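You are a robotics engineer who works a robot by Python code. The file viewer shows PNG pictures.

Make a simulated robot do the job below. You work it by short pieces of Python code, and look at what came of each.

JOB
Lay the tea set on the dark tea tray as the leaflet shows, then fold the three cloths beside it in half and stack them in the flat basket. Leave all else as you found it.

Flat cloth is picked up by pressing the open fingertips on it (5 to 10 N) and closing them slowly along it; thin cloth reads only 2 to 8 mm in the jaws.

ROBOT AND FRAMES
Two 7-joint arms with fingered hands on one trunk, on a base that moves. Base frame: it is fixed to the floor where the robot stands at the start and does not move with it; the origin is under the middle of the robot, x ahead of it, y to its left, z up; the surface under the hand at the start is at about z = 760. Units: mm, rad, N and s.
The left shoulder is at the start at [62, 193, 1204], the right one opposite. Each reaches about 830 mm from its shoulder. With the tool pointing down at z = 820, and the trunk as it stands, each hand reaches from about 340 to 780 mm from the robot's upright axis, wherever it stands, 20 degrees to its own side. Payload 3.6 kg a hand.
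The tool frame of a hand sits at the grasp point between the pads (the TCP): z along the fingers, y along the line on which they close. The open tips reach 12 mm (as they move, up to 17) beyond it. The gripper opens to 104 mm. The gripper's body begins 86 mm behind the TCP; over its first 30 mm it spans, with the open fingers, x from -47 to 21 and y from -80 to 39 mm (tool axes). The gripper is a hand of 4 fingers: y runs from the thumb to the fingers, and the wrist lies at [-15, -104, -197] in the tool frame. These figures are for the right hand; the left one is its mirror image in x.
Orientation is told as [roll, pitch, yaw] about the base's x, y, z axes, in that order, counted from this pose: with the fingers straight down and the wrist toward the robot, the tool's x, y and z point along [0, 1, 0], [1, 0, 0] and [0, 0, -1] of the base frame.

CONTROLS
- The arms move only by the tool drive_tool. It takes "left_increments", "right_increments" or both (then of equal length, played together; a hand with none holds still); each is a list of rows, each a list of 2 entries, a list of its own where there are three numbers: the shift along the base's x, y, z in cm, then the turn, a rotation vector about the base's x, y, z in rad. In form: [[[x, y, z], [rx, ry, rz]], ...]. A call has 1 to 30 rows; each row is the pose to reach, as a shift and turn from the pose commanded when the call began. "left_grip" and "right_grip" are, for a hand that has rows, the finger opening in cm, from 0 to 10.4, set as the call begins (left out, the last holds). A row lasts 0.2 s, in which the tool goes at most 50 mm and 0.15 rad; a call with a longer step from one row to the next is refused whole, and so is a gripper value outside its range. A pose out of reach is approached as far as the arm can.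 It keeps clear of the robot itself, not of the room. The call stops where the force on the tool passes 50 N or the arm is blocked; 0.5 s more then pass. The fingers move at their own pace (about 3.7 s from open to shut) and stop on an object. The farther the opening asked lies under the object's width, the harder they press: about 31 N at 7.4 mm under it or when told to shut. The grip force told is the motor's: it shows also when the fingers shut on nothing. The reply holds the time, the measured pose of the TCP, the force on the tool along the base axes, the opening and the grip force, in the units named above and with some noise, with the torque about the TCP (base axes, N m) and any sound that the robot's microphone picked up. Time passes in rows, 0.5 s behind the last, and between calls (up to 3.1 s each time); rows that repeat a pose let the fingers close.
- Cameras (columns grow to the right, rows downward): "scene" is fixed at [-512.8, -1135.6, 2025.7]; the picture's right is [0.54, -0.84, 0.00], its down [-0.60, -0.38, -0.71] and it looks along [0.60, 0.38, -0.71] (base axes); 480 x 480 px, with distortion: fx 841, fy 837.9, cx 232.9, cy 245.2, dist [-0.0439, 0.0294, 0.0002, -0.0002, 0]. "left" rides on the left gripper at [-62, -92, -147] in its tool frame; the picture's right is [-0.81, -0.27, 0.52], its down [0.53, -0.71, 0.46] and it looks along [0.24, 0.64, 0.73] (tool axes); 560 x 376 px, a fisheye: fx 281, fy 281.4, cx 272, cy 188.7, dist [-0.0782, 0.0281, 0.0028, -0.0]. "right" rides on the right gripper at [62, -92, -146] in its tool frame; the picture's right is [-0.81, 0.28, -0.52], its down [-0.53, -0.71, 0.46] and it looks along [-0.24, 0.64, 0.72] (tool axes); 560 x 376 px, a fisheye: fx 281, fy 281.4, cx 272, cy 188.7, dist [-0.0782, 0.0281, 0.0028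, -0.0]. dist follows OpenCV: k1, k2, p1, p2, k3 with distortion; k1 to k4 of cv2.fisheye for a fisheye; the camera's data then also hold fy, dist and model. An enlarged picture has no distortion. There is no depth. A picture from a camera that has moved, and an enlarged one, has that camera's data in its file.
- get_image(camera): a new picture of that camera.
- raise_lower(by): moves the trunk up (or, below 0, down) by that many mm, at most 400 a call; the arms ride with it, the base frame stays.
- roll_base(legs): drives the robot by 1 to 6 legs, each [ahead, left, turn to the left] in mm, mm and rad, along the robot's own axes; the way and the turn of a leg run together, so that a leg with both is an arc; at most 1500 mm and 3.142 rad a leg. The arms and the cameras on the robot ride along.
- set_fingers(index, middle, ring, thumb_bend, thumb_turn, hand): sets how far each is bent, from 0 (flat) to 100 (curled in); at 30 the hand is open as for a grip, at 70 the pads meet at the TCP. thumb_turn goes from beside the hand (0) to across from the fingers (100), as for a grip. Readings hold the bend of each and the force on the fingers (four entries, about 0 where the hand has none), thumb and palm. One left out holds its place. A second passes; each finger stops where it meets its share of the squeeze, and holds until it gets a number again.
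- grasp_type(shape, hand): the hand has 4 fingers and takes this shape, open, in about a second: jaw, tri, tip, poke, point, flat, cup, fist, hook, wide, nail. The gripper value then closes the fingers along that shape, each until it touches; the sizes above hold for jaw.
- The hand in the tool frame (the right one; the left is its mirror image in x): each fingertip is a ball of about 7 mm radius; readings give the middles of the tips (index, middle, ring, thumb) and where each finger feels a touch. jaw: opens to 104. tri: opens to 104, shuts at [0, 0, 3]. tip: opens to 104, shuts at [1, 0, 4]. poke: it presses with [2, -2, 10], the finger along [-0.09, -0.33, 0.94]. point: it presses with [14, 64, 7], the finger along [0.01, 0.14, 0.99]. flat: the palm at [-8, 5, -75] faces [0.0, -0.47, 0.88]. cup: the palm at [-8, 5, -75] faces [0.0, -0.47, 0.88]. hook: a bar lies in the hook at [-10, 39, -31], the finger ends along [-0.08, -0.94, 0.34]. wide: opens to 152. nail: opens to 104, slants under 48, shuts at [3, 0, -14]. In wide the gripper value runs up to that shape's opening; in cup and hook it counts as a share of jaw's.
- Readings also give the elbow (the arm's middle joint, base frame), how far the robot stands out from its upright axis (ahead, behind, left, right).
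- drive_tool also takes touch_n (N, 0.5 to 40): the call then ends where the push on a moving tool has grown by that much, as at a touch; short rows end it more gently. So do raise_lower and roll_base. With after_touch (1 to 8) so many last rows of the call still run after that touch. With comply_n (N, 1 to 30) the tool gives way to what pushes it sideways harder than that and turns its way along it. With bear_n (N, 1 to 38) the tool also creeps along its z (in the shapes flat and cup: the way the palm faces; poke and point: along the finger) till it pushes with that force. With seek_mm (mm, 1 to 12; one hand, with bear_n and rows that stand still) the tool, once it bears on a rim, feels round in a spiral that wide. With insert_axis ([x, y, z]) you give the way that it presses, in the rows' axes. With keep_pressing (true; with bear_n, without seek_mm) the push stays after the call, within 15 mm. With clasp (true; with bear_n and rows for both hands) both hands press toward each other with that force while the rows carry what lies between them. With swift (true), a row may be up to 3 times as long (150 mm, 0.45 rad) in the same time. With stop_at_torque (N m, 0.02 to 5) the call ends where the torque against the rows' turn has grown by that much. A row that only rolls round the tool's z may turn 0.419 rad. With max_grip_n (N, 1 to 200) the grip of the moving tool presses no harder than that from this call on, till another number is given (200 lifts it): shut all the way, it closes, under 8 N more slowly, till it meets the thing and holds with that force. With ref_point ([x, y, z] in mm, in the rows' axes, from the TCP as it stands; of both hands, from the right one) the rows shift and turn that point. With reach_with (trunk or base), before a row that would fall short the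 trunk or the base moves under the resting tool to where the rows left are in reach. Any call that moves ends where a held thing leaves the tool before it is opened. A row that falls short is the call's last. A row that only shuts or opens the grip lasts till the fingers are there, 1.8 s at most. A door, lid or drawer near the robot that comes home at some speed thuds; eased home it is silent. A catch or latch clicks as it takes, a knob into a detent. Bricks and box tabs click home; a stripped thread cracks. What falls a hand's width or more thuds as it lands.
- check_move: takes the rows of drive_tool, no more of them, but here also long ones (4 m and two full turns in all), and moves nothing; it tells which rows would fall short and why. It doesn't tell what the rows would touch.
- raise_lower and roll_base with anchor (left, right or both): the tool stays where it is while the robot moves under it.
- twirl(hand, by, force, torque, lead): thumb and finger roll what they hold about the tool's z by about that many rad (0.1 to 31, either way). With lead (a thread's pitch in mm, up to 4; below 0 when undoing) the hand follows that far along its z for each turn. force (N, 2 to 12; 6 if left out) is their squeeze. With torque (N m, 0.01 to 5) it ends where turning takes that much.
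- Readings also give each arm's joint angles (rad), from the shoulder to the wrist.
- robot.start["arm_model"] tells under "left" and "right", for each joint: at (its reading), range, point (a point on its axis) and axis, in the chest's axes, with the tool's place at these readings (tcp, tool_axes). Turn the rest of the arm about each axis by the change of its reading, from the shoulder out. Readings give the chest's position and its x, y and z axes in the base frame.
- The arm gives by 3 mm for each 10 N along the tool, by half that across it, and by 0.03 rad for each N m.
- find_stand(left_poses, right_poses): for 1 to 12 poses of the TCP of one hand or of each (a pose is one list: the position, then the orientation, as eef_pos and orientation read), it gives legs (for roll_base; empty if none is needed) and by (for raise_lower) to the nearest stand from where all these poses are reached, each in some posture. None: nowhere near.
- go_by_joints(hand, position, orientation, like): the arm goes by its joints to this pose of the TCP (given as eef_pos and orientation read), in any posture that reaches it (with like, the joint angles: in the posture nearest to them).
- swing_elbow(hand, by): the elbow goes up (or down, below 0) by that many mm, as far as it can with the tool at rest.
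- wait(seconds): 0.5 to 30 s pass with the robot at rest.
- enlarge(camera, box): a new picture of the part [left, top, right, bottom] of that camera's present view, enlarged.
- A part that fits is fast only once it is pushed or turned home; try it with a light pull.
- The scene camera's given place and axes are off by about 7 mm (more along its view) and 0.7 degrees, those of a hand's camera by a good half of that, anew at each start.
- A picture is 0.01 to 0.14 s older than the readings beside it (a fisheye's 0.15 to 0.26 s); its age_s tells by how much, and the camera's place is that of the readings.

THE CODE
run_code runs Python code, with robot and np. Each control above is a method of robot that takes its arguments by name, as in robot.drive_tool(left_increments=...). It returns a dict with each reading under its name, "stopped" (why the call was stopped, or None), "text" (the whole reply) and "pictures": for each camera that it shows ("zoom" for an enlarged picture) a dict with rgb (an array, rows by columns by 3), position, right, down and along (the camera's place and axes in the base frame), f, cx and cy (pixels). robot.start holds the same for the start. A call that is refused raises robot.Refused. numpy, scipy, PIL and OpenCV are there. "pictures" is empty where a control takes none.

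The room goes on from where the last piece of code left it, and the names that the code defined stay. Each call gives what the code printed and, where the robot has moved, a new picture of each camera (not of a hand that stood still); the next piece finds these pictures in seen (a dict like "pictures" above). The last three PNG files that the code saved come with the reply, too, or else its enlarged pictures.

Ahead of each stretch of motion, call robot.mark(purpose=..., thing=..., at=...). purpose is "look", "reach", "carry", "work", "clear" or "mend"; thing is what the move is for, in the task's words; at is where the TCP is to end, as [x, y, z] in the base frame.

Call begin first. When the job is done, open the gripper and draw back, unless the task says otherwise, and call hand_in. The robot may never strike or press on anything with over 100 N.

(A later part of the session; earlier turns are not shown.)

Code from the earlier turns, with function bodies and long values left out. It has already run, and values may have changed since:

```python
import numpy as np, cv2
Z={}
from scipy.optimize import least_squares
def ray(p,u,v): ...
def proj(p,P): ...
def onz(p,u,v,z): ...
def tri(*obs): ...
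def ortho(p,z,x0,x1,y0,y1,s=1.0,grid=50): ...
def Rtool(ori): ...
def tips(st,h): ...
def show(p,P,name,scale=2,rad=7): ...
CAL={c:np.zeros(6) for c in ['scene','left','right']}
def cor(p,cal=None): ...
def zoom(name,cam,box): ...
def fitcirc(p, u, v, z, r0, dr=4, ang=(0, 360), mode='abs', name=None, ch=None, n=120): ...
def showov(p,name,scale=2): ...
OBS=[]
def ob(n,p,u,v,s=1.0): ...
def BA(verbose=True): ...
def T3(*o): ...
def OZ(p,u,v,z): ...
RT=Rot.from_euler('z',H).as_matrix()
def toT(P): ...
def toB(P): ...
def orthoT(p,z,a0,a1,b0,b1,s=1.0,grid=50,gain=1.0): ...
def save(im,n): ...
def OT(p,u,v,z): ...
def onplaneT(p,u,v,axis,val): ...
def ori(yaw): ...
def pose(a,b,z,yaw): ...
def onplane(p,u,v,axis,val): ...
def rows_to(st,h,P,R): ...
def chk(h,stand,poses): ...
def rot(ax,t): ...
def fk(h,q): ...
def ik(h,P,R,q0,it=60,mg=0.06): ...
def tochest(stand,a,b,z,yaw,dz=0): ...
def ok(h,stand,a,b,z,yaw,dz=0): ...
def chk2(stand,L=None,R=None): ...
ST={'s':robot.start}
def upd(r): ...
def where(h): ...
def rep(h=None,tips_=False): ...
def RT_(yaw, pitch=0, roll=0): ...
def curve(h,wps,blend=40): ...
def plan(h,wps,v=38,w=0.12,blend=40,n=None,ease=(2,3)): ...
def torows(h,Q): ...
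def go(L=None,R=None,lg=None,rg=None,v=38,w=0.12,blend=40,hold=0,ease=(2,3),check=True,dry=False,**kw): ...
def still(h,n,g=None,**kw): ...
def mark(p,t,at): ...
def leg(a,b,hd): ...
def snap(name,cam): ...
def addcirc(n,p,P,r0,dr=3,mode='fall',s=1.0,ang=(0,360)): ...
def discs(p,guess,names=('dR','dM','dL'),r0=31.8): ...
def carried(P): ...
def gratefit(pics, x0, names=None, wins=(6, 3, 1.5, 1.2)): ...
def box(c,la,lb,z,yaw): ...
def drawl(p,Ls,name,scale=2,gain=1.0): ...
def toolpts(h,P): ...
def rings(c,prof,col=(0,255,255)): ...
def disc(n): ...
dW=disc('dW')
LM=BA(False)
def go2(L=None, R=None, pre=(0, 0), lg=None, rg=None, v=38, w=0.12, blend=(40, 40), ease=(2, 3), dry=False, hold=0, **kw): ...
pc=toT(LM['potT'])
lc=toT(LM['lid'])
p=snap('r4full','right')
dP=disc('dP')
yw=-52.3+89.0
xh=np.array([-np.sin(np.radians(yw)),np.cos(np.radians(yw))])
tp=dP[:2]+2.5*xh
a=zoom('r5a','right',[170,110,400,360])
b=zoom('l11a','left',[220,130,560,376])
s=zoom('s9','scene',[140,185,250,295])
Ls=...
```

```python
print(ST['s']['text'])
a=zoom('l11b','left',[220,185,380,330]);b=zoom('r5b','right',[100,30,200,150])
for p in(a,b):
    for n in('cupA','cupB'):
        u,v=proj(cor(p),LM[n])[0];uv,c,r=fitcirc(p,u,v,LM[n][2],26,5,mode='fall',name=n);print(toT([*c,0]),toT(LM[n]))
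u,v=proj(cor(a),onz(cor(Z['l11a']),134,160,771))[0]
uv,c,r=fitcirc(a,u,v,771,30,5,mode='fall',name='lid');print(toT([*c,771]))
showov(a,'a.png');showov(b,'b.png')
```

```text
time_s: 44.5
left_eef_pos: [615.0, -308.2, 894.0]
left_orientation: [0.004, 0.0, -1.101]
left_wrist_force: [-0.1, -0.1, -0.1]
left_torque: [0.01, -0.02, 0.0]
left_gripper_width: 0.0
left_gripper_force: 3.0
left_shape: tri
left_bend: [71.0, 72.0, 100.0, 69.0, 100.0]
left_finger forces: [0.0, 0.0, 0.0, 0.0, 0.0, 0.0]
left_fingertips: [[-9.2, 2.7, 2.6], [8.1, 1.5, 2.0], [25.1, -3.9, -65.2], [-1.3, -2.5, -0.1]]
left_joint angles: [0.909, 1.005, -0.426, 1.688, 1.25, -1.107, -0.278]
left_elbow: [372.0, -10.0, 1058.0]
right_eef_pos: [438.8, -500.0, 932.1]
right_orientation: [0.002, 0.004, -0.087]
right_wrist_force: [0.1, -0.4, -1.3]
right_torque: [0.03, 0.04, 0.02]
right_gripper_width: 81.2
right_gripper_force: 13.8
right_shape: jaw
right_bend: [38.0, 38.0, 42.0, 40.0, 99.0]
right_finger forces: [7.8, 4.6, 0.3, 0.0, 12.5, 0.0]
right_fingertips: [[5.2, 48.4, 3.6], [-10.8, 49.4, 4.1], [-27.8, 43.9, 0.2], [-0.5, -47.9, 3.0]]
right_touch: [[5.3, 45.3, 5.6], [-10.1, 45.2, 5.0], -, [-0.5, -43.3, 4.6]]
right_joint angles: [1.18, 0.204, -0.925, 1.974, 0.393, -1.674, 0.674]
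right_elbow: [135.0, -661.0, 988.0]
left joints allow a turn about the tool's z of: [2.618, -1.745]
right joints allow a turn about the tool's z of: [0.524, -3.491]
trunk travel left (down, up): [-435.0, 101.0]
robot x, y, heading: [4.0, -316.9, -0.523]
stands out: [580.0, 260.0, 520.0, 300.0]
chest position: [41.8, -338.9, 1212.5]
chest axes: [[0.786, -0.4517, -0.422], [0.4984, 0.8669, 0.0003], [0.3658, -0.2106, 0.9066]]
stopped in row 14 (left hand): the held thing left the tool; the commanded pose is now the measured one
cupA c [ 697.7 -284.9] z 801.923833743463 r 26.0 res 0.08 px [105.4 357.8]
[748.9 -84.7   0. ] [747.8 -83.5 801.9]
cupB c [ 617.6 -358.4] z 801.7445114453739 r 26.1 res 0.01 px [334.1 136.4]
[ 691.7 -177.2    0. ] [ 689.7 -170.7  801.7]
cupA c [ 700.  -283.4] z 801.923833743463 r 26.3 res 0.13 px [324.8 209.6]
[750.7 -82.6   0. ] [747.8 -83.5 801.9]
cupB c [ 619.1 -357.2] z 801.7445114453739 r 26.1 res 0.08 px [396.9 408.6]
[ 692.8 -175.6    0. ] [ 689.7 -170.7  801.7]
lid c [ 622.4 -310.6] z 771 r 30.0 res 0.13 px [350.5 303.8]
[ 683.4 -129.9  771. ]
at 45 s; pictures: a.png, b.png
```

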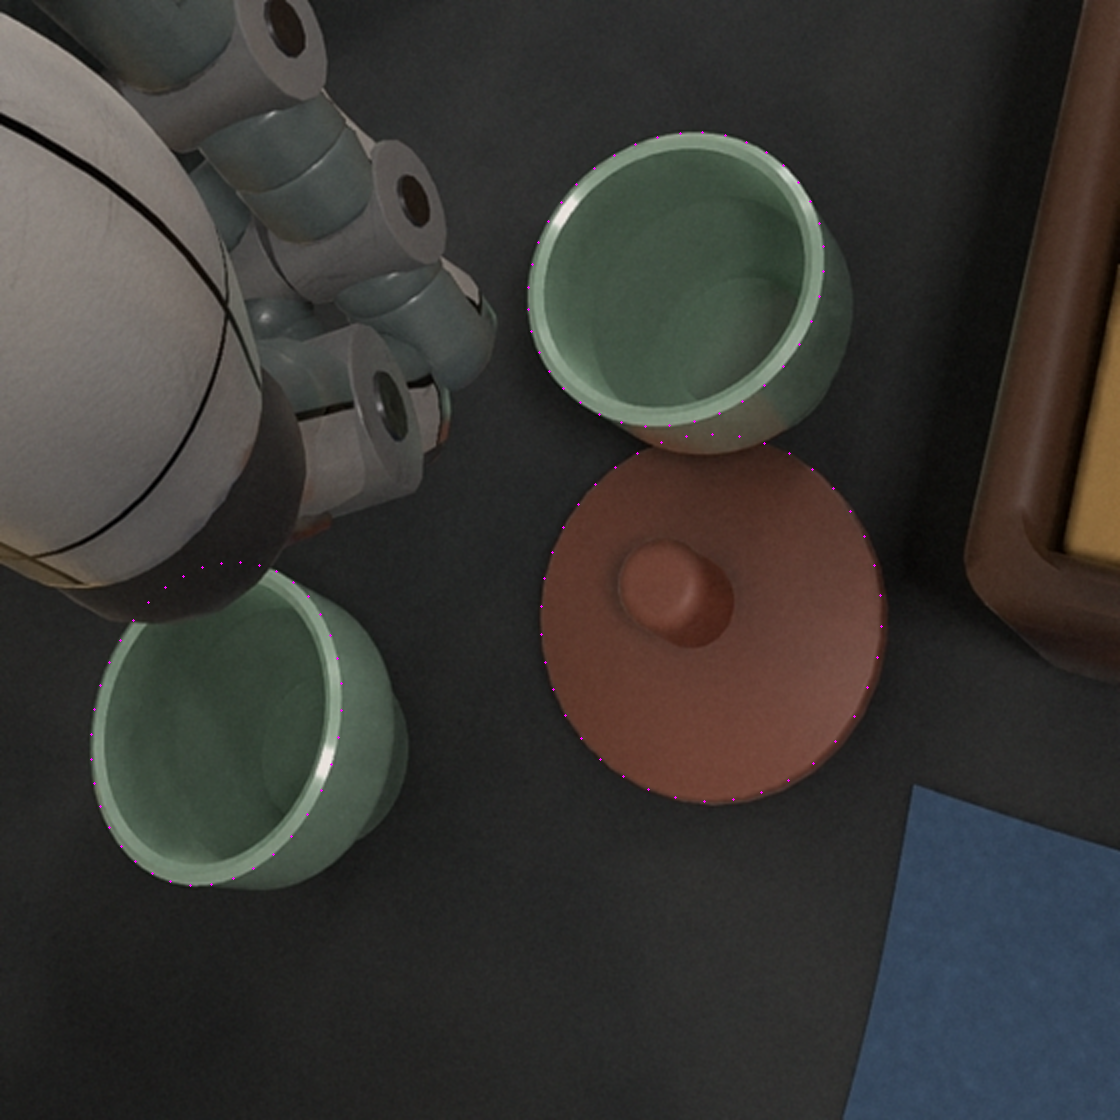

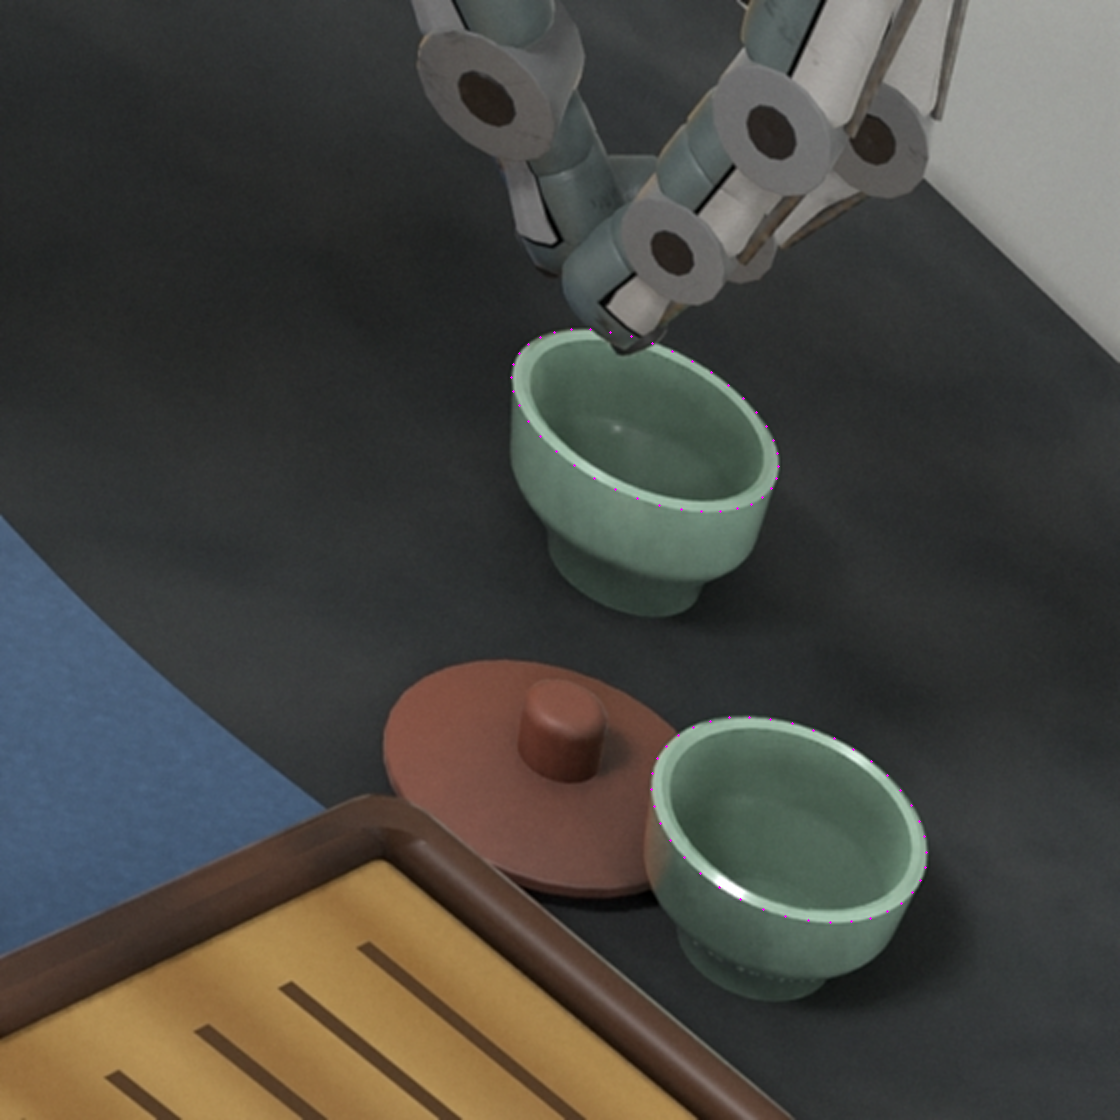

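```python
LIDNEW=toT(T3((Z['l11b'],330,291),(Z['r5b'],282,351))[0]);print('knob top',LIDNEW,'base',toT(T3((Z['l11b'],346,301),(Z['r5b'],280,376))[0]))
mark('carry','teapot',(tp[0],tp[1],835))
go(R=[(tp[0],tp[1],932,yw),(tp[0],tp[1],848,yw)],blend=45,v=30,w=0.11,ease=(2,3));rep(None,True)
a=zoom('r6a','right',[170,110,400,360]);b=zoom('l12a','left',[370,90,530,260]);s=zoom('s9','scene',[140,185,250,295])
drawl(a,Ls,'a.png');drawl(b,Ls,'b.png');drawl(s,Ls,'c.png',1)
```

```text
knob top [ 681.4 -129.6  794.2] base [ 681.9 -129.7  779.9]
t 46.8 stop: None | base [  89.9 -303.9] -0.248 chest [ 132.2 -314.2 1212.9] trunk [-435.0, 101.0]
  left [ 675.5 -129.2  894.1] [  0.2   0.  -47.3] F [-0.1, 0.2, -0.1] M [-0.04, -0.02, 0.0] w 0.0 g 3.1 ff [0.1, 0.0, 0.1, 0.0, 0.1, 0.0] elbow [ 360.7   91.4 1059. ]
   tips [[-8.1, 2.5, 4.4], [8.4, 1.6, 3.4], [25.3, -5.9, -60.6], [-0.7, -7.7, 1.8]] q [0.909, 1.005, -0.426, 1.688, 1.25, -1.107, -0.278]
  right [ 561.7 -224.3  847.5] [-0.2  0.1 36.8] F [-0.2, -0.1, -1.0] M [-0.03, 0.04, 0.01] w 81.2 g 14.5 ff [8.6, 4.4, 0.3, 0.0, 12.8, 0.0] elbow [ 325.6 -531.6  986. ]
   tips [[5.2, 48.4, 3.6], [-10.8, 49.4, 4.1], [-27.8, 43.9, 0.2], [-0.5, -47.9, 3.0]] q [1.194, -0.009, -1.169, 1.576, 0.473, -1.255, 0.394]
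at 47 s; pictures: scene, right, a.png, b.png, c.png
```

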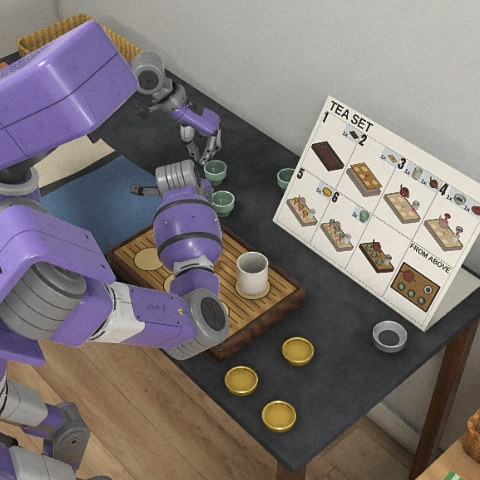

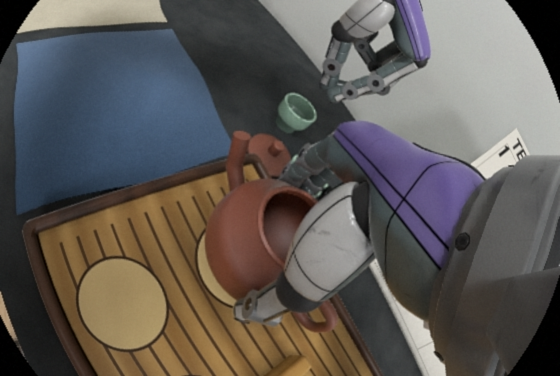

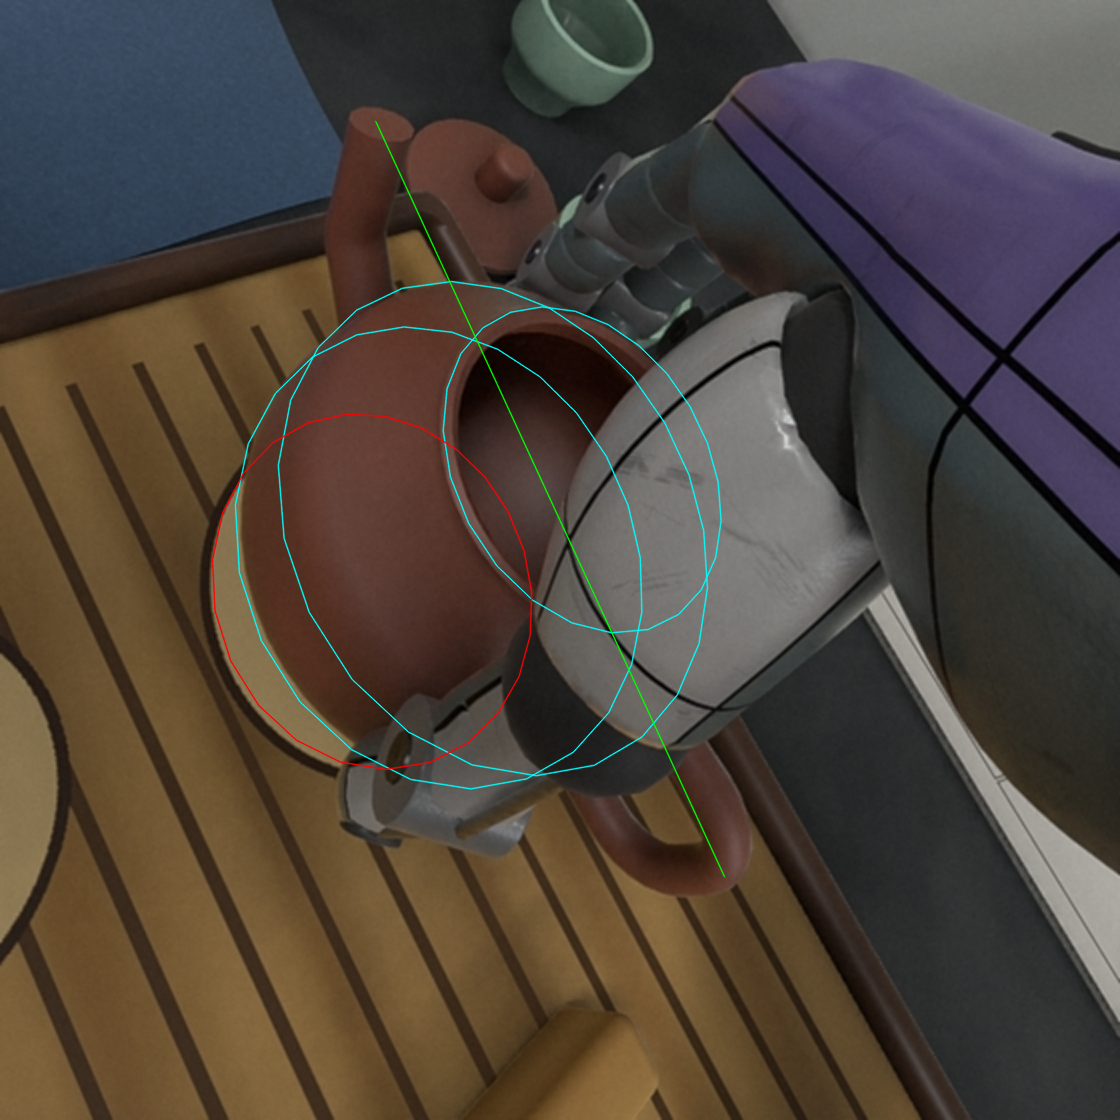

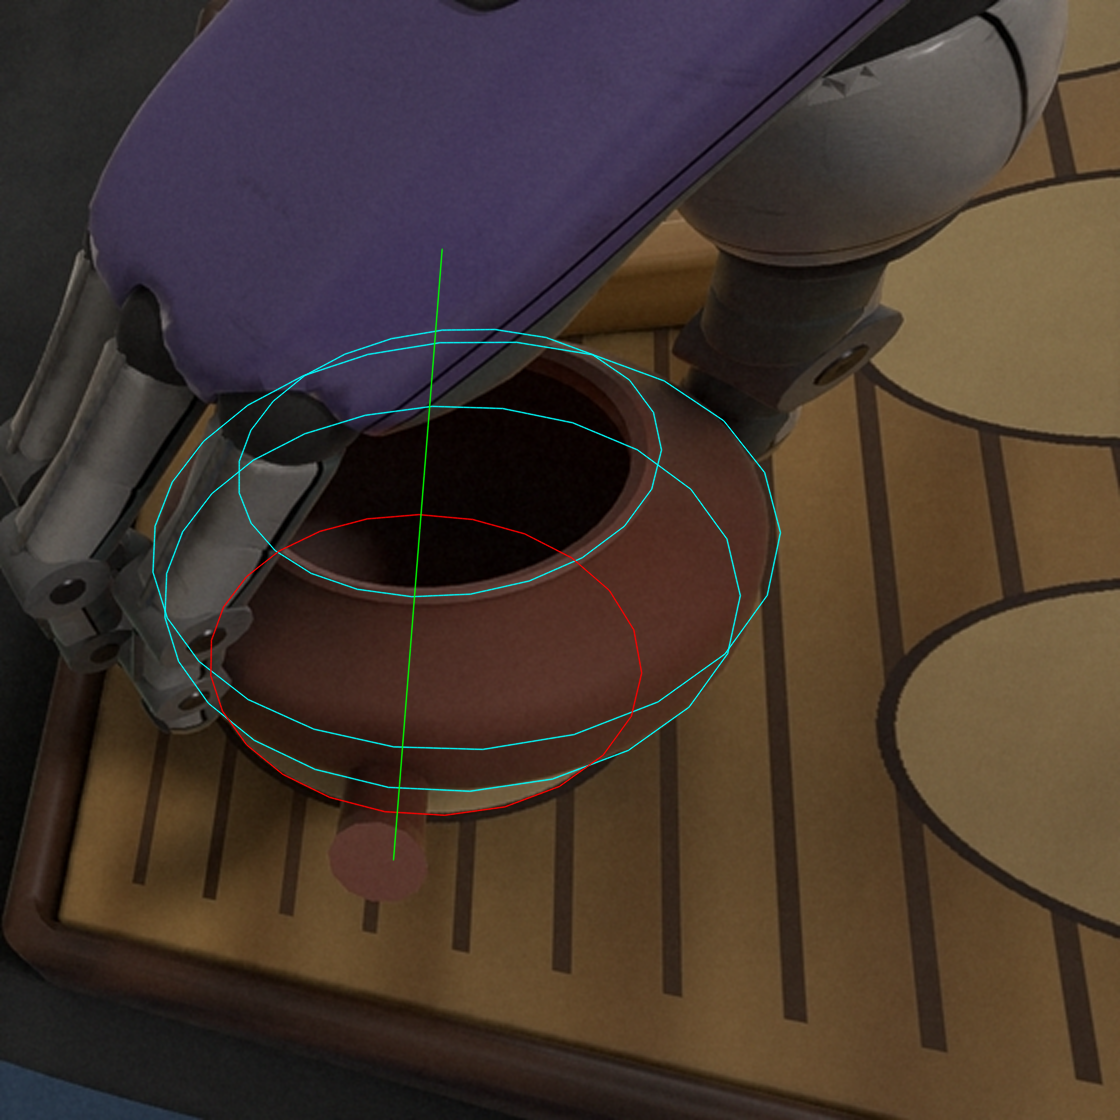

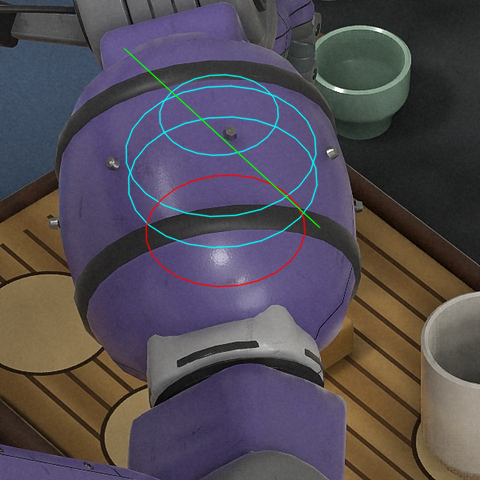

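```python
p,o=where('right')
go(R=[(p[0]-0.8,p[1],831,o[2])],v=4,ease=(1,1),touch_n=2.5);rep('right')
p,o=where('right')
if p[2]<838 and ST['s']['stopped']:
    sc_=toT(LM['strT'])
    mark('reach','strainer',(sc_[0],sc_[1],785))
    go2(R=[(p[0],p[1],915,o[2]),(640,-620,915,-45),(sc_[0],sc_[1],825,-45)],pre=(0,5),blend=(40,[25,70]),rg=104,v=42,w=0.13);rep(None,True)
```

```text
t 48.5 stop: stopped in row 5 (right hand): the force on the tool changed by as much as was asked; the commanded pose now lies on the row's line, as far along as the tool got | base [  89.9 -303.9] -0.248 chest [ 132.1 -314.4 1212.5] trunk [-435.0, 101.0]
  right [ 560.8 -223.4  835.4] [-0.2  0.  36.8] F [0.0, -0.3, 0.7] M [-0.01, 0.04, 0.01] w 80.9 g 14.1 ff [8.8, 4.7, 0.4, 0.0, 13.0, 0.0] elbow [ 323.9 -533.1  984. ]
t 54.4 stop: None | base [  89.9 -303.9] -0.248 chest [ 132.3 -314.4 1212. ] trunk [-435.0, 101.0]
  left [ 675.4 -129.4  893.9] [  0.2   0.  -47.3] F [-0.4, 0.0, -0.2] M [-0.02, -0.05, 0.02] w 0.0 g 2.9 ff [0.0, 0.0, 0.1, 0.0, 0.0, 0.1] elbow [ 360.7   91.4 1058. ]
   tips [[-8.1, 2.5, 4.4], [8.4, 1.6, 3.4], [25.3, -5.9, -60.6], [-0.7, -7.7, 1.8]] q [0.911, 1.005, -0.424, 1.689, 1.25, -1.108, -0.276]
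  right [ 687.7 -663.7  825. ] [  0.5  -0.2 -45.1] F [0.1, 0.0, 0.4] M [0.02, 0.04, -0.01] w 101.5 g 0.1 ff [0.1, 0.0, 0.0, 0.1, 0.0, 0.0] elbow [ 315.2 -638.4 1015. ]
   tips [[5.7, 58.8, 3.9], [-10.6, 59.0, 3.9], [-28.0, 60.4, 0.0], [-0.5, -59.2, 1.8]] q [1.264, 0.311, -0.709, 1.121, 0.15, -1.311, 1.031]
at 54 s; pictures: scene, right
```

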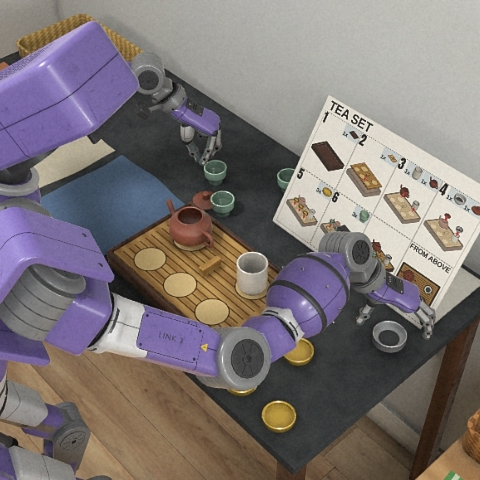

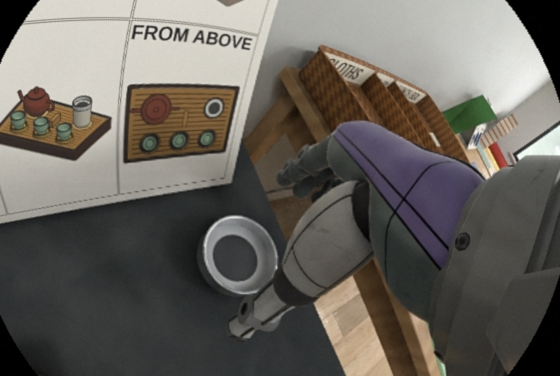

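```python
r=upd(robot.grasp_type(shape='tri',hand='right'));rep('right',True)
a=zoom('r7a','right',[180,190,300,310]);b=zoom('l13a','left',[380,100,520,240]);b2=zoom('l13b','left',[400,0,500,100]);s=zoom('s10','scene',[160,180,280,305])
print(addcirc('strT',a,LM['strT'],30.5,mode='bright',s=1))
for p in(b,s): print(addcirc('potT2',p,toB([dP[0],dP[1],865]),27.5,dr=3))
for p in(b2,s): print(addcirc('pitT2',p,toB([dW[0],dW[1],870]),30,dr=3))
print(addcirc('lid2',s,toB([683,-129.7,771]),30,dr=3,ang=(10,130)))
for p in (Z['l11b'],Z['r5b']): print(addcirc('lid2',p,toB([683,-129.7,771]),30,dr=3));print(addcirc('cupB2',p,toB([691.5,-176,801.7]),26,dr=3))
print(addcirc('cupB2',s,toB([691.5,-176,801.7]),26,dr=3))
ob('knob2',Z['l11b'],329,292,2);ob('knob2',Z['r5b'],282,352,2);ob('knob2',Z['r6a'],511/2,158/2,1)
LM=BA(False);print({c:(CAL[c][:3].round(1),np.degrees(CAL[c][3:]).round(2)) for c in CAL})
for n in ['sau1','sau2','sau3','strT','potT2','pitT2','cupA','cupB2','cupC','lid','knob','lid2','knob2','blueFL']: print(n,toT(LM[n]))
showov(a,'a.png',1);showov(b,'b.png',1);showov(s,'c.png')
```

```text
t 55.2 stop: None | base [  89.9 -303.9] -0.248 chest [ 132.3 -314.4 1212. ] trunk [-435.0, 101.0]
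  right [ 687.6 -663.3  825. ] [  0.5  -0.3 -45.1] F [0.3, 0.1, 0.5] M [0.0, 0.07, -0.03] w 101.5 g 0.1 ff [0.0, 0.0, 0.1, 0.0, 0.1, 0.0] elbow [ 314.2 -638.7 1014. ]
   tips [[7.9, 59.4, 3.3], [-9.2, 59.0, 4.2], [-24.8, -5.3, -52.2], [0.2, -60.8, 0.7]] q [1.262, 0.311, -0.709, 1.124, 0.148, -1.309, 1.033]
strT c [ 482.6 -824.1] z 790.3980630262778 r 30.3 res 0.30 px [318.9 275.2]
(array([ 688.2, -662.1,  790.4]), np.float64(30.276671689901388))
potT2 c [ 479.  -369.9] z 865.0 r 27.5 res 0.29 px [235.1 254.4]
(array([ 561.4, -226. ,  865. ]), np.float64(27.50729433214606))
potT2 c [ 480. -370.] z 865.0 r 28.0 res 0.25 px [124.  137.1]
(array([ 562.4, -225.7,  865. ]), np.float64(27.95909568057939))
pitT2 c [ 433.1 -548.5] z 870.0 r 30.0 res 0.16 px [199.2 254.8]
(array([ 565.7, -410.3,  870. ]), np.float64(30.013876296491812))
pitT2 c [ 433.  -549.1] z 870.0 r 29.9 res 0.11 px [363.3 317.8]
(array([ 565.8, -410.9,  870. ]), np.float64(29.893956312336098))
lid2 c [ 622.4 -308.5] z 771.0 r 30.0 res 0.15 px [186.   75.9]
(array([ 682.8, -127.8,  771. ]), np.float64(30.0242231763096))
lid2 c [ 622.5 -310.6] z 771.0 r 30.0 res 0.13 px [350.5 303.7]
(array([ 683.4, -129.9,  771. ]), np.float64(29.97624493840776))
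cupB2 c [ 617.7 -358.4] z 801.7 r 26.1 res 0.05 px [334.1 136.5]
(array([ 691.8, -177.2,  801.7]), np.float64(26.0983478960268))
lid2 c [ 624.5 -308.7] z 771.0 r 30.1 res 0.20 px [277.8 385.5]
(array([ 684.8, -127.6,  771. ]), np.float64(30.078897470338365))
cupB2 c [ 619.1 -357.1] z 801.7 r 26.1 res 0.10 px [396.9 408.6]
(array([ 692.8, -175.6,  801.7]), np.float64(26.136342759919778))
cupB2 c [ 617.4 -356.4] z 801.7 r 25.9 res 0.12 px [248.9  71.3]
(array([ 691. , -175.4,  801.7]), np.float64(25.922212798631666))
{'scene': (array([-3.7, -3.7,  5.9]), array([-0.15, -0.73, -0.35])), 'left': (array([-2.2, -1.2, -5.3]), array([ 0.2 , -0.03, -0.1 ])), 'right': (array([ 2.1, -0.7, -1.2]), array([-0.05, -0.09, -0.44]))}
sau1 [ 541.3 -566.7  773.6]
sau2 [ 417.4 -547.9  773.2]
sau3 [ 416.5 -648.6  773.4]
strT [ 687.7 -662.6  789.8]
potT2 [ 561.7 -225.9  865.4]
pitT2 [ 565.8 -410.8  869.8]
cupA [747.9 -83.4 801.9]
cupB2 [ 690.6 -176.7  803.4]
cupC [ 852.8 -214.6  802.4]
lid [ 695.4 -274.1  771.5]
knob [ 695.2 -272.9  791. ]
lid2 [ 682.1 -129.6  773.5]
knob2 [ 682.7 -128.9  790.4]
blueFL [640.9 134.5 763. ]
at 55 s; pictures: scene, a.png, b.png, c.png
```

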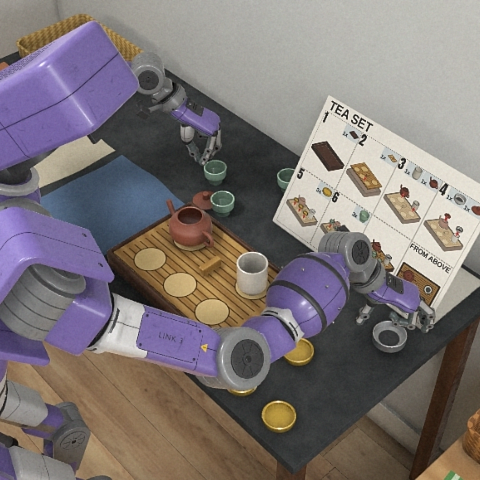

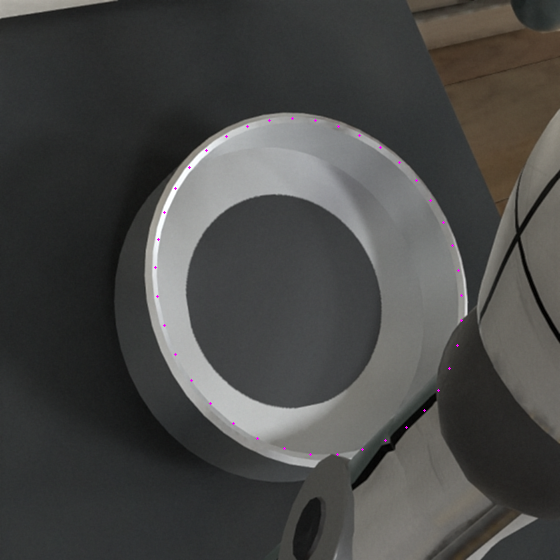

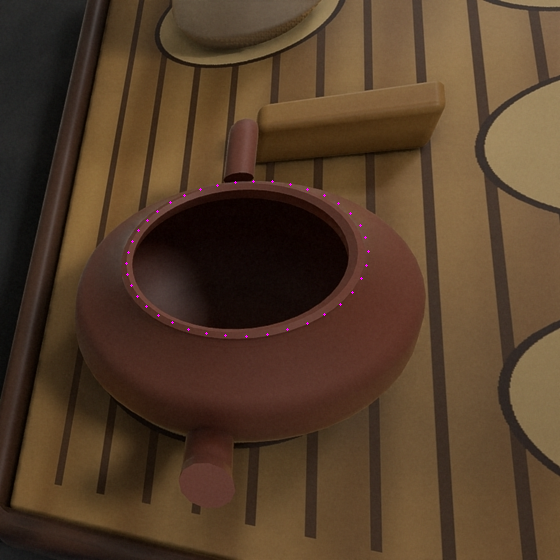

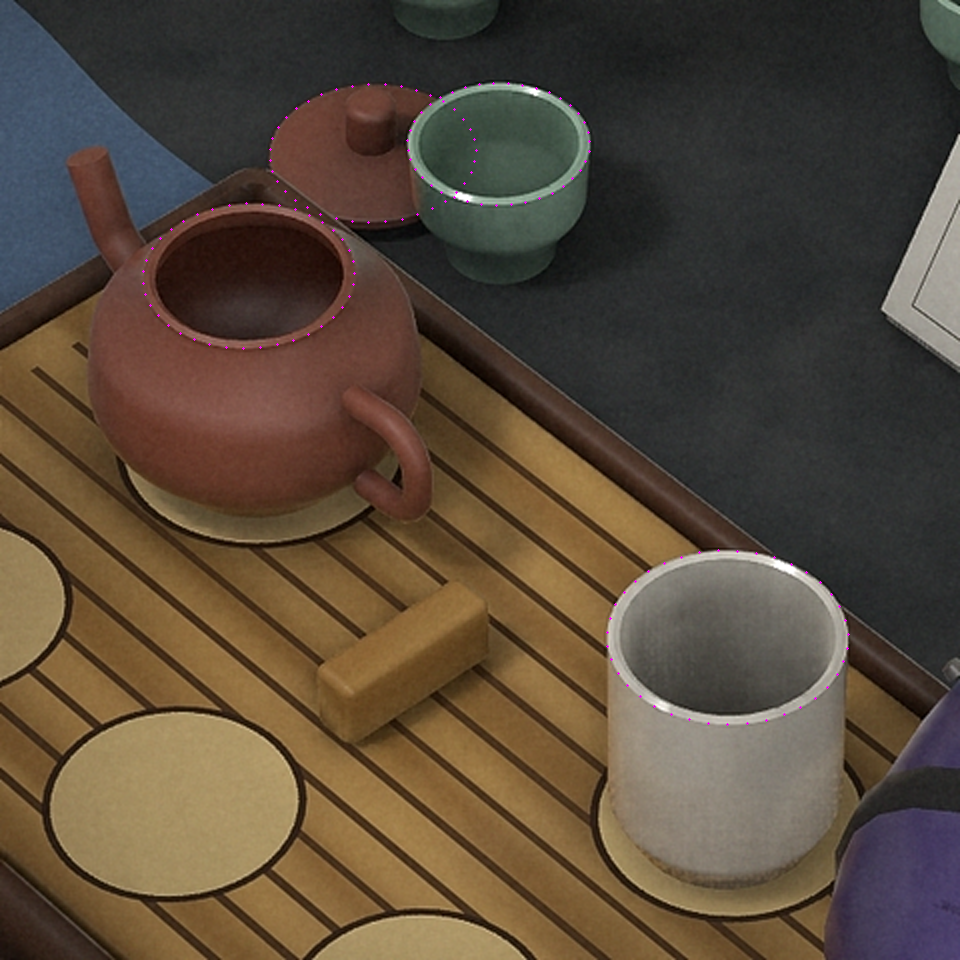

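```python
mark('mend','teapot lid',(682.5,-129.5,790))
r=upd(robot.grasp_type(shape='tip',hand='left'))
mark('reach','strainer',(688,-662.5,785.5))
go2(L=[(682.5,-129.5,860,-10),(682.5,-129.5,828,-5)],R=[(688,-662.5,785.5,-45)],lg=28,rg=80,v=20,w=0.11,ease=(2,2));rep(None,True)
still('right',1,g=0,max_grip_n=8);rep(None,True)
```

```text
t 58.6 stop: None | base [  89.9 -303.9] -0.248 chest [ 132.2 -314.4 1212.4] trunk [-435.0, 101.0]
  left [ 682.3 -129.6  828.2] [-0.3  0.1 -5.2] F [-0.2, 0.0, 0.1] M [0.0, -0.03, 0.01] w 27.8 g 0.1 ff [0.0, 0.0, 0.1, 0.1, 0.0, 0.0] elbow [ 343.2   61.5 1006. ]
   tips [[1.1, 20.6, 4.5], [9.3, -3.7, -47.6], [24.7, -7.1, -56.0], [0.4, -22.2, 3.1]] q [0.763, 0.838, -0.429, 1.778, 0.522, -1.169, 0.654]
  right [ 687.8 -662.3  785.8] [ -0.1   0.3 -45.1] F [-0.4, -0.2, 0.6] M [0.06, -0.02, 0.03] w 80.3 g 0.1 ff [0.0, 0.1, 0.0, 0.0, 0.0, 0.1] elbow [ 317.6 -628.4 1011. ]
   tips [[9.9, 46.5, 3.6], [-8.0, 46.8, 4.9], [-25.2, -6.1, -55.8], [-0.3, -48.5, 3.1]] q [1.257, 0.278, -0.752, 0.99, 0.14, -1.201, 1.063]
t 60.3 stop: None | base [  89.9 -303.9] -0.248 chest [ 132.2 -314.4 1212.4] trunk [-435.0, 101.0]
  left [ 682.4 -129.7  828.1] [-0.3  0.  -5.3] F [0.0, 0.4, -0.1] M [-0.06, -0.01, -0.02] w 27.8 g 0.1 ff [0.0, 0.0, 0.1, 0.0, 0.0, 0.1] elbow [ 343.2   61.5 1006. ]
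   tips [[1.1, 20.6, 4.5], [9.3, -3.7, -47.6], [24.7, -7.1, -56.0], [0.4, -22.2, 3.1]] q [0.763, 0.838, -0.429, 1.78, 0.52, -1.169, 0.654]
  right [ 687.8 -662.4  785.9] [ -0.1   0.2 -45.1] F [-0.4, -0.5, 0.5] M [0.04, -0.03, 0.03] w 57.1 g 8.3 ff [3.6, 3.9, 0.1, 0.1, 7.6, 0.1] elbow [ 317.6 -628.4 1011. ]
   tips [[8.5, 36.0, 4.1], [-9.0, 35.3, 4.3], [-25.0, -6.6, -60.6], [-0.2, -36.7, 2.7]] q [1.257, 0.278, -0.75, 0.991, 0.138, -1.203, 1.063]
at 60 s; pictures: scene, right, left
```

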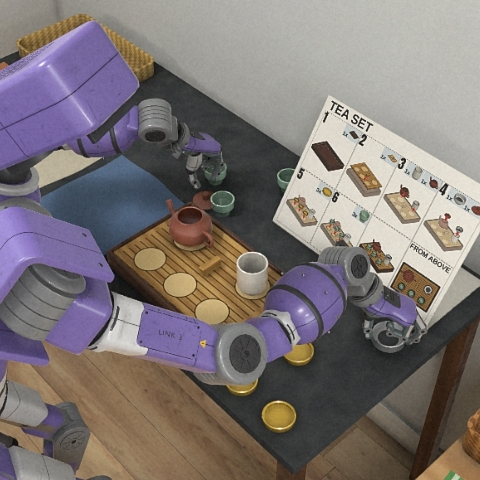

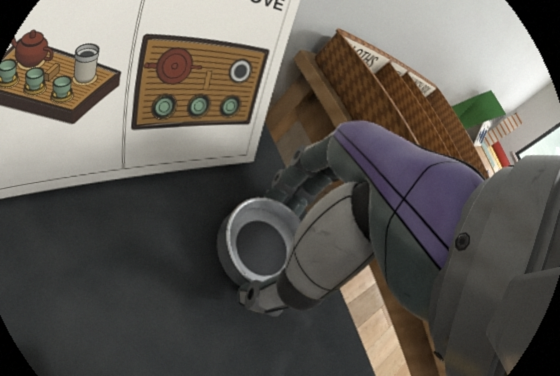

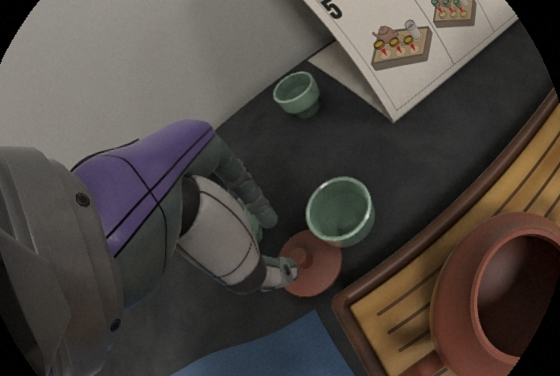

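```python
pt=toT(LM['pitT2'])
mark('carry','strainer',(pt[0],pt[1],881))
go(R=[(685,-660,918,-40),(pt[0],pt[1],918,5),(pt[0],pt[1],900,5)],blend=[80,15],v=32,w=0.11,ease=(3,3));rep('right',True)
a=zoom('r8a','right',[190,170,330,320]);s=zoom('s11','scene',[215,215,295,305]);b=zoom('l14a','left',[230,170,390,320])
p,o=where('right')
Ls=rings(p,[(31,p[2]+4),(31,p[2]-11),(20,p[2]-23.4)])+rings(pt,[(30,870)],(255,0,0))
drawl(a,Ls,'a.png');drawl(s,Ls,'b.png')
lc=toT(LM['lid2']);drawl(b,rings(lc,[(30,771.5),(6.5,791),(6.5,777)]),'c.png')
```

```text
t 63.6 stop: None | base [  89.9 -303.9] -0.248 chest [ 132.3 -314.5 1212.4] trunk [-435.0, 101.0]
  right [ 565.5 -410.7  899.7] [-0.4  0.1  5.2] F [0.2, -0.2, 0.6] M [0.01, 0.08, 0.02] w 56.0 g 7.9 ff [3.3, 4.2, 0.1, 0.0, 7.4, 0.1] elbow [ 286.9 -633.9  985. ]
   tips [[9.0, 33.5, 4.1], [-9.0, 35.3, 4.3], [-24.9, -5.7, -64.7], [-0.2, -36.7, 2.7]] q [1.141, 0.332, -0.929, 1.963, 0.377, -1.576, 0.723]
at 64 s; pictures: scene, right, a.png, b.png, c.png
```

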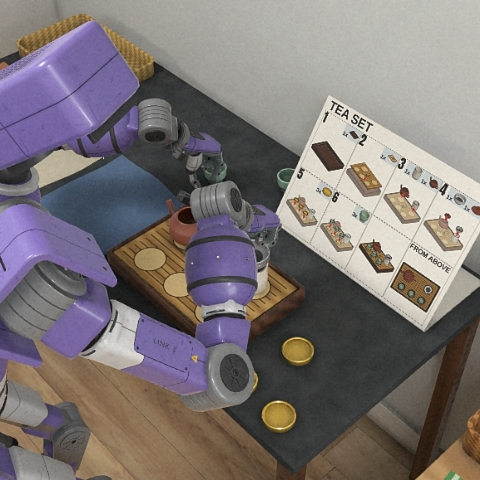

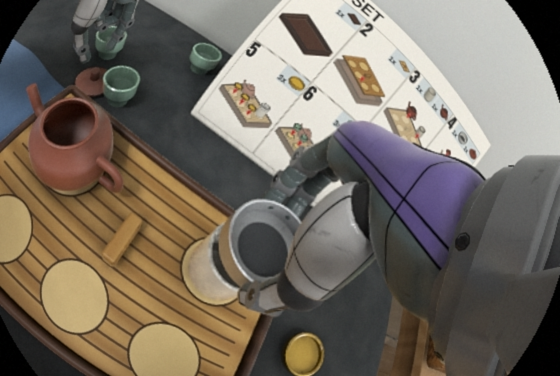

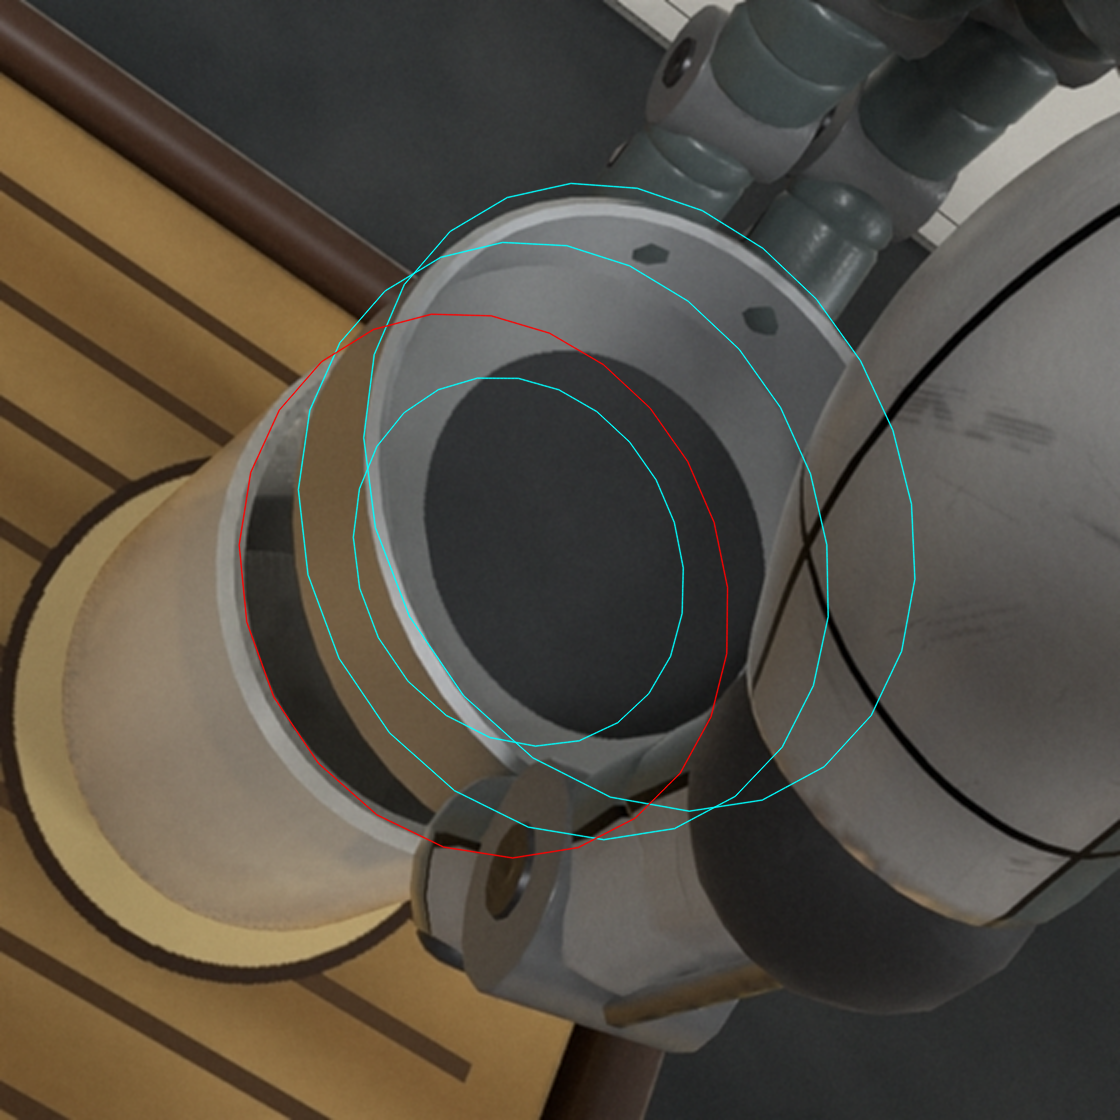

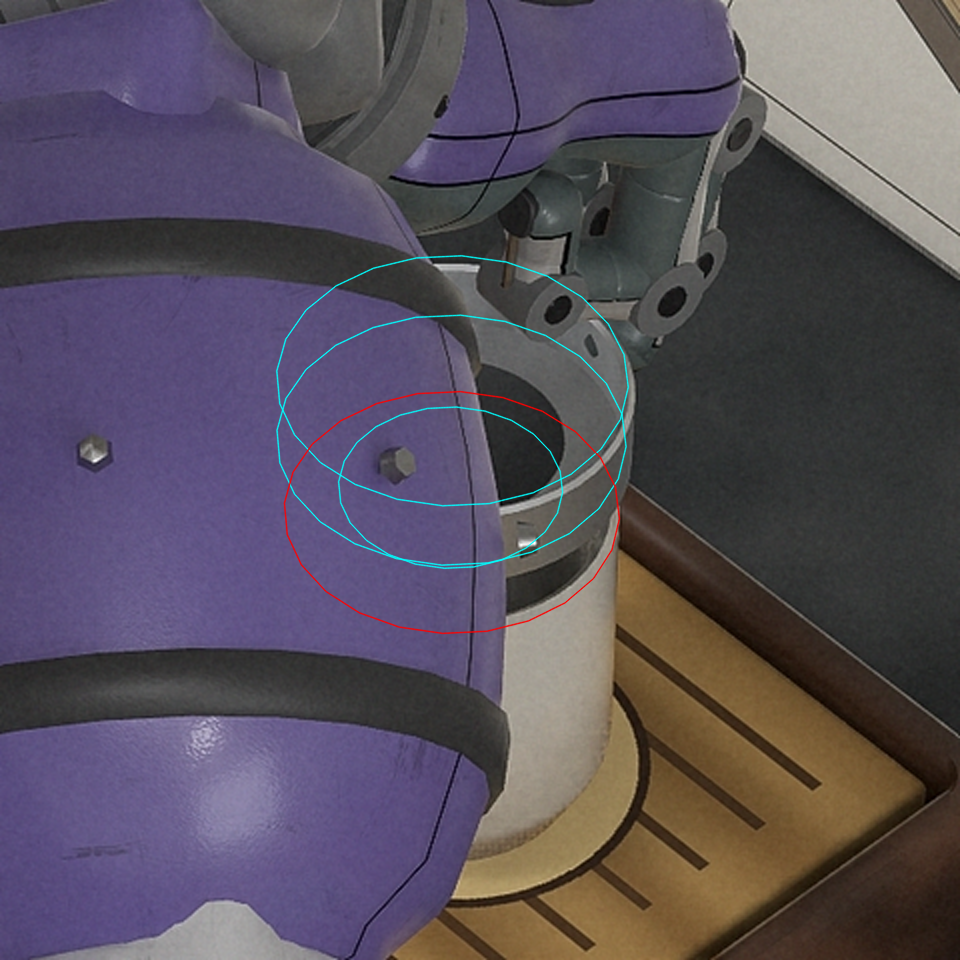

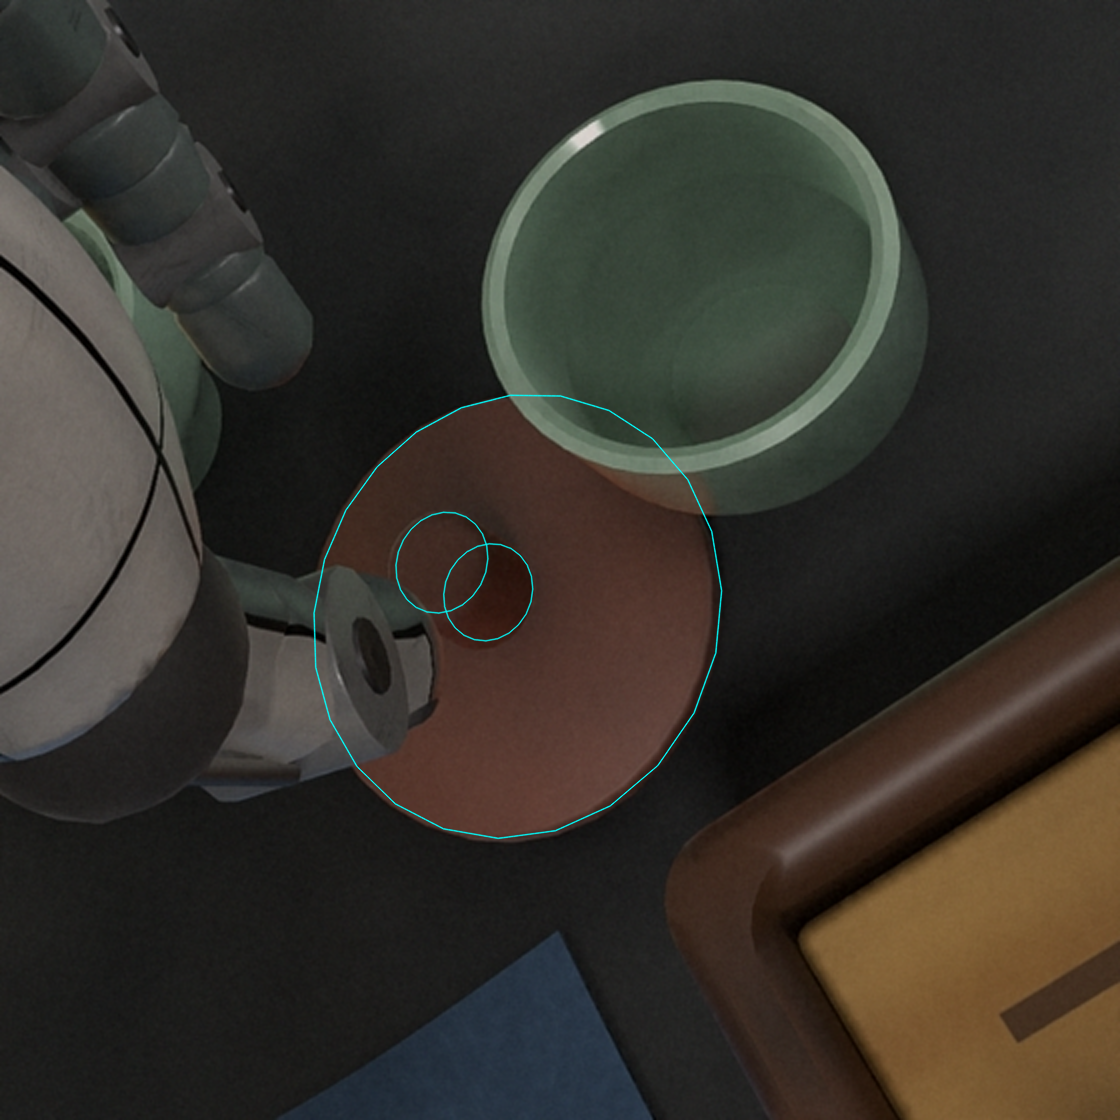

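```python
a=Z['r8a']
def fitpts(p,uvs,z,r=None):
    E=np.array([onz(cor(p),u,v,z)@RT for u,v in uvs])[:,:2]
    f=least_squares(lambda x:np.hypot(*(E-x[:2]).T)-(r or x[2]),[*E.mean(0),r or 30]);return f.x.round(1),f.fun.round(1)
print('pitcher',fitpts(a,np.array([(300,377),(240,455),(217,570),(240,690),(305,785),(400,850)])/2,870,30))
for z in(902,903,904): print('strainer',fitpts(a,np.array([(850,350),(720,228),(590,196),(460,237),(385,330),(364,450),(385,590),(450,715)])/2,z,31.3))
p=snap('r8full','right');print(addcirc('tmp',p,toB(disc('dM')),31.9),disc('dM'));OBS.pop()
```

```text
pitcher (array([ 563.5, -409.8,   30. ]), array([-0.3,  0.1,  0.1,  0.3, -0.1, -0.3]))
strainer (array([ 565.2, -412. ,   31.3]), array([ 0.6,  0.5, -0.1, -0.1,  0.1, -0.2,  0.3,  1. ]))
strainer (array([ 564.5, -411.9,   31.3]), array([ 0.4,  0.4, -0.1, -0.1,  0.1, -0.3,  0.1,  0.7]))
strainer (array([ 563.7, -411.8,   31.3]), array([ 0.1,  0.3, -0.1, -0. ,  0.1, -0.3,  0. ,  0.5]))
tmp c [ 360.6 -429. ] z 802.7 r 30.9 res 0.12 px [ 73.2 295.8]
(array([ 463.6, -315. ,  802.7]), np.float64(30.891313427721457)) [ 463.4 -313.5  802.7]
at 64 s; pictures: none, as the robot has not moved
```

```python
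p,o=where('right')
go(R=[(p[0]-0.7,p[1]+1.8,896,o[2]),(p[0]-0.7,p[1]+1.8,876,o[2])],v=4,blend=2,ease=(1,1),touch_n=2);rep('right',True)
a=zoom('r9a','right',[180,170,330,320]);s=zoom('s12','scene',[215,215,295,305])
```

```text
t 65.5 stop: stopped in row 7 (right hand): the force on the tool changed by as much as was asked; the commanded pose now lies on the row's line, as far along as the tool got | base [  89.9 -303.9] -0.248 chest [ 132.1 -314.3 1212.3] trunk [-435.0, 101.0]
  right [ 565.5 -408.6  881.9] [0.4 0.  5.2] F [0.3, -0.2, 0.4] M [-0.01, 0.02, 0.02] w 55.7 g 7.8 ff [3.6, 4.4, 0.0, 0.1, 7.4, 0.1] elbow [ 278.4 -633.2  978.1]
   tips [[9.0, 33.5, 4.1], [-9.0, 35.3, 4.3], [-24.9, -5.7, -64.7], [-0.2, -36.7, 2.7]] q [1.107, 0.335, -0.937, 1.939, 0.354, -1.522, 0.723]
at 66 s; pictures: scene, right, 190_zoom.png, 191_zoom.png
```

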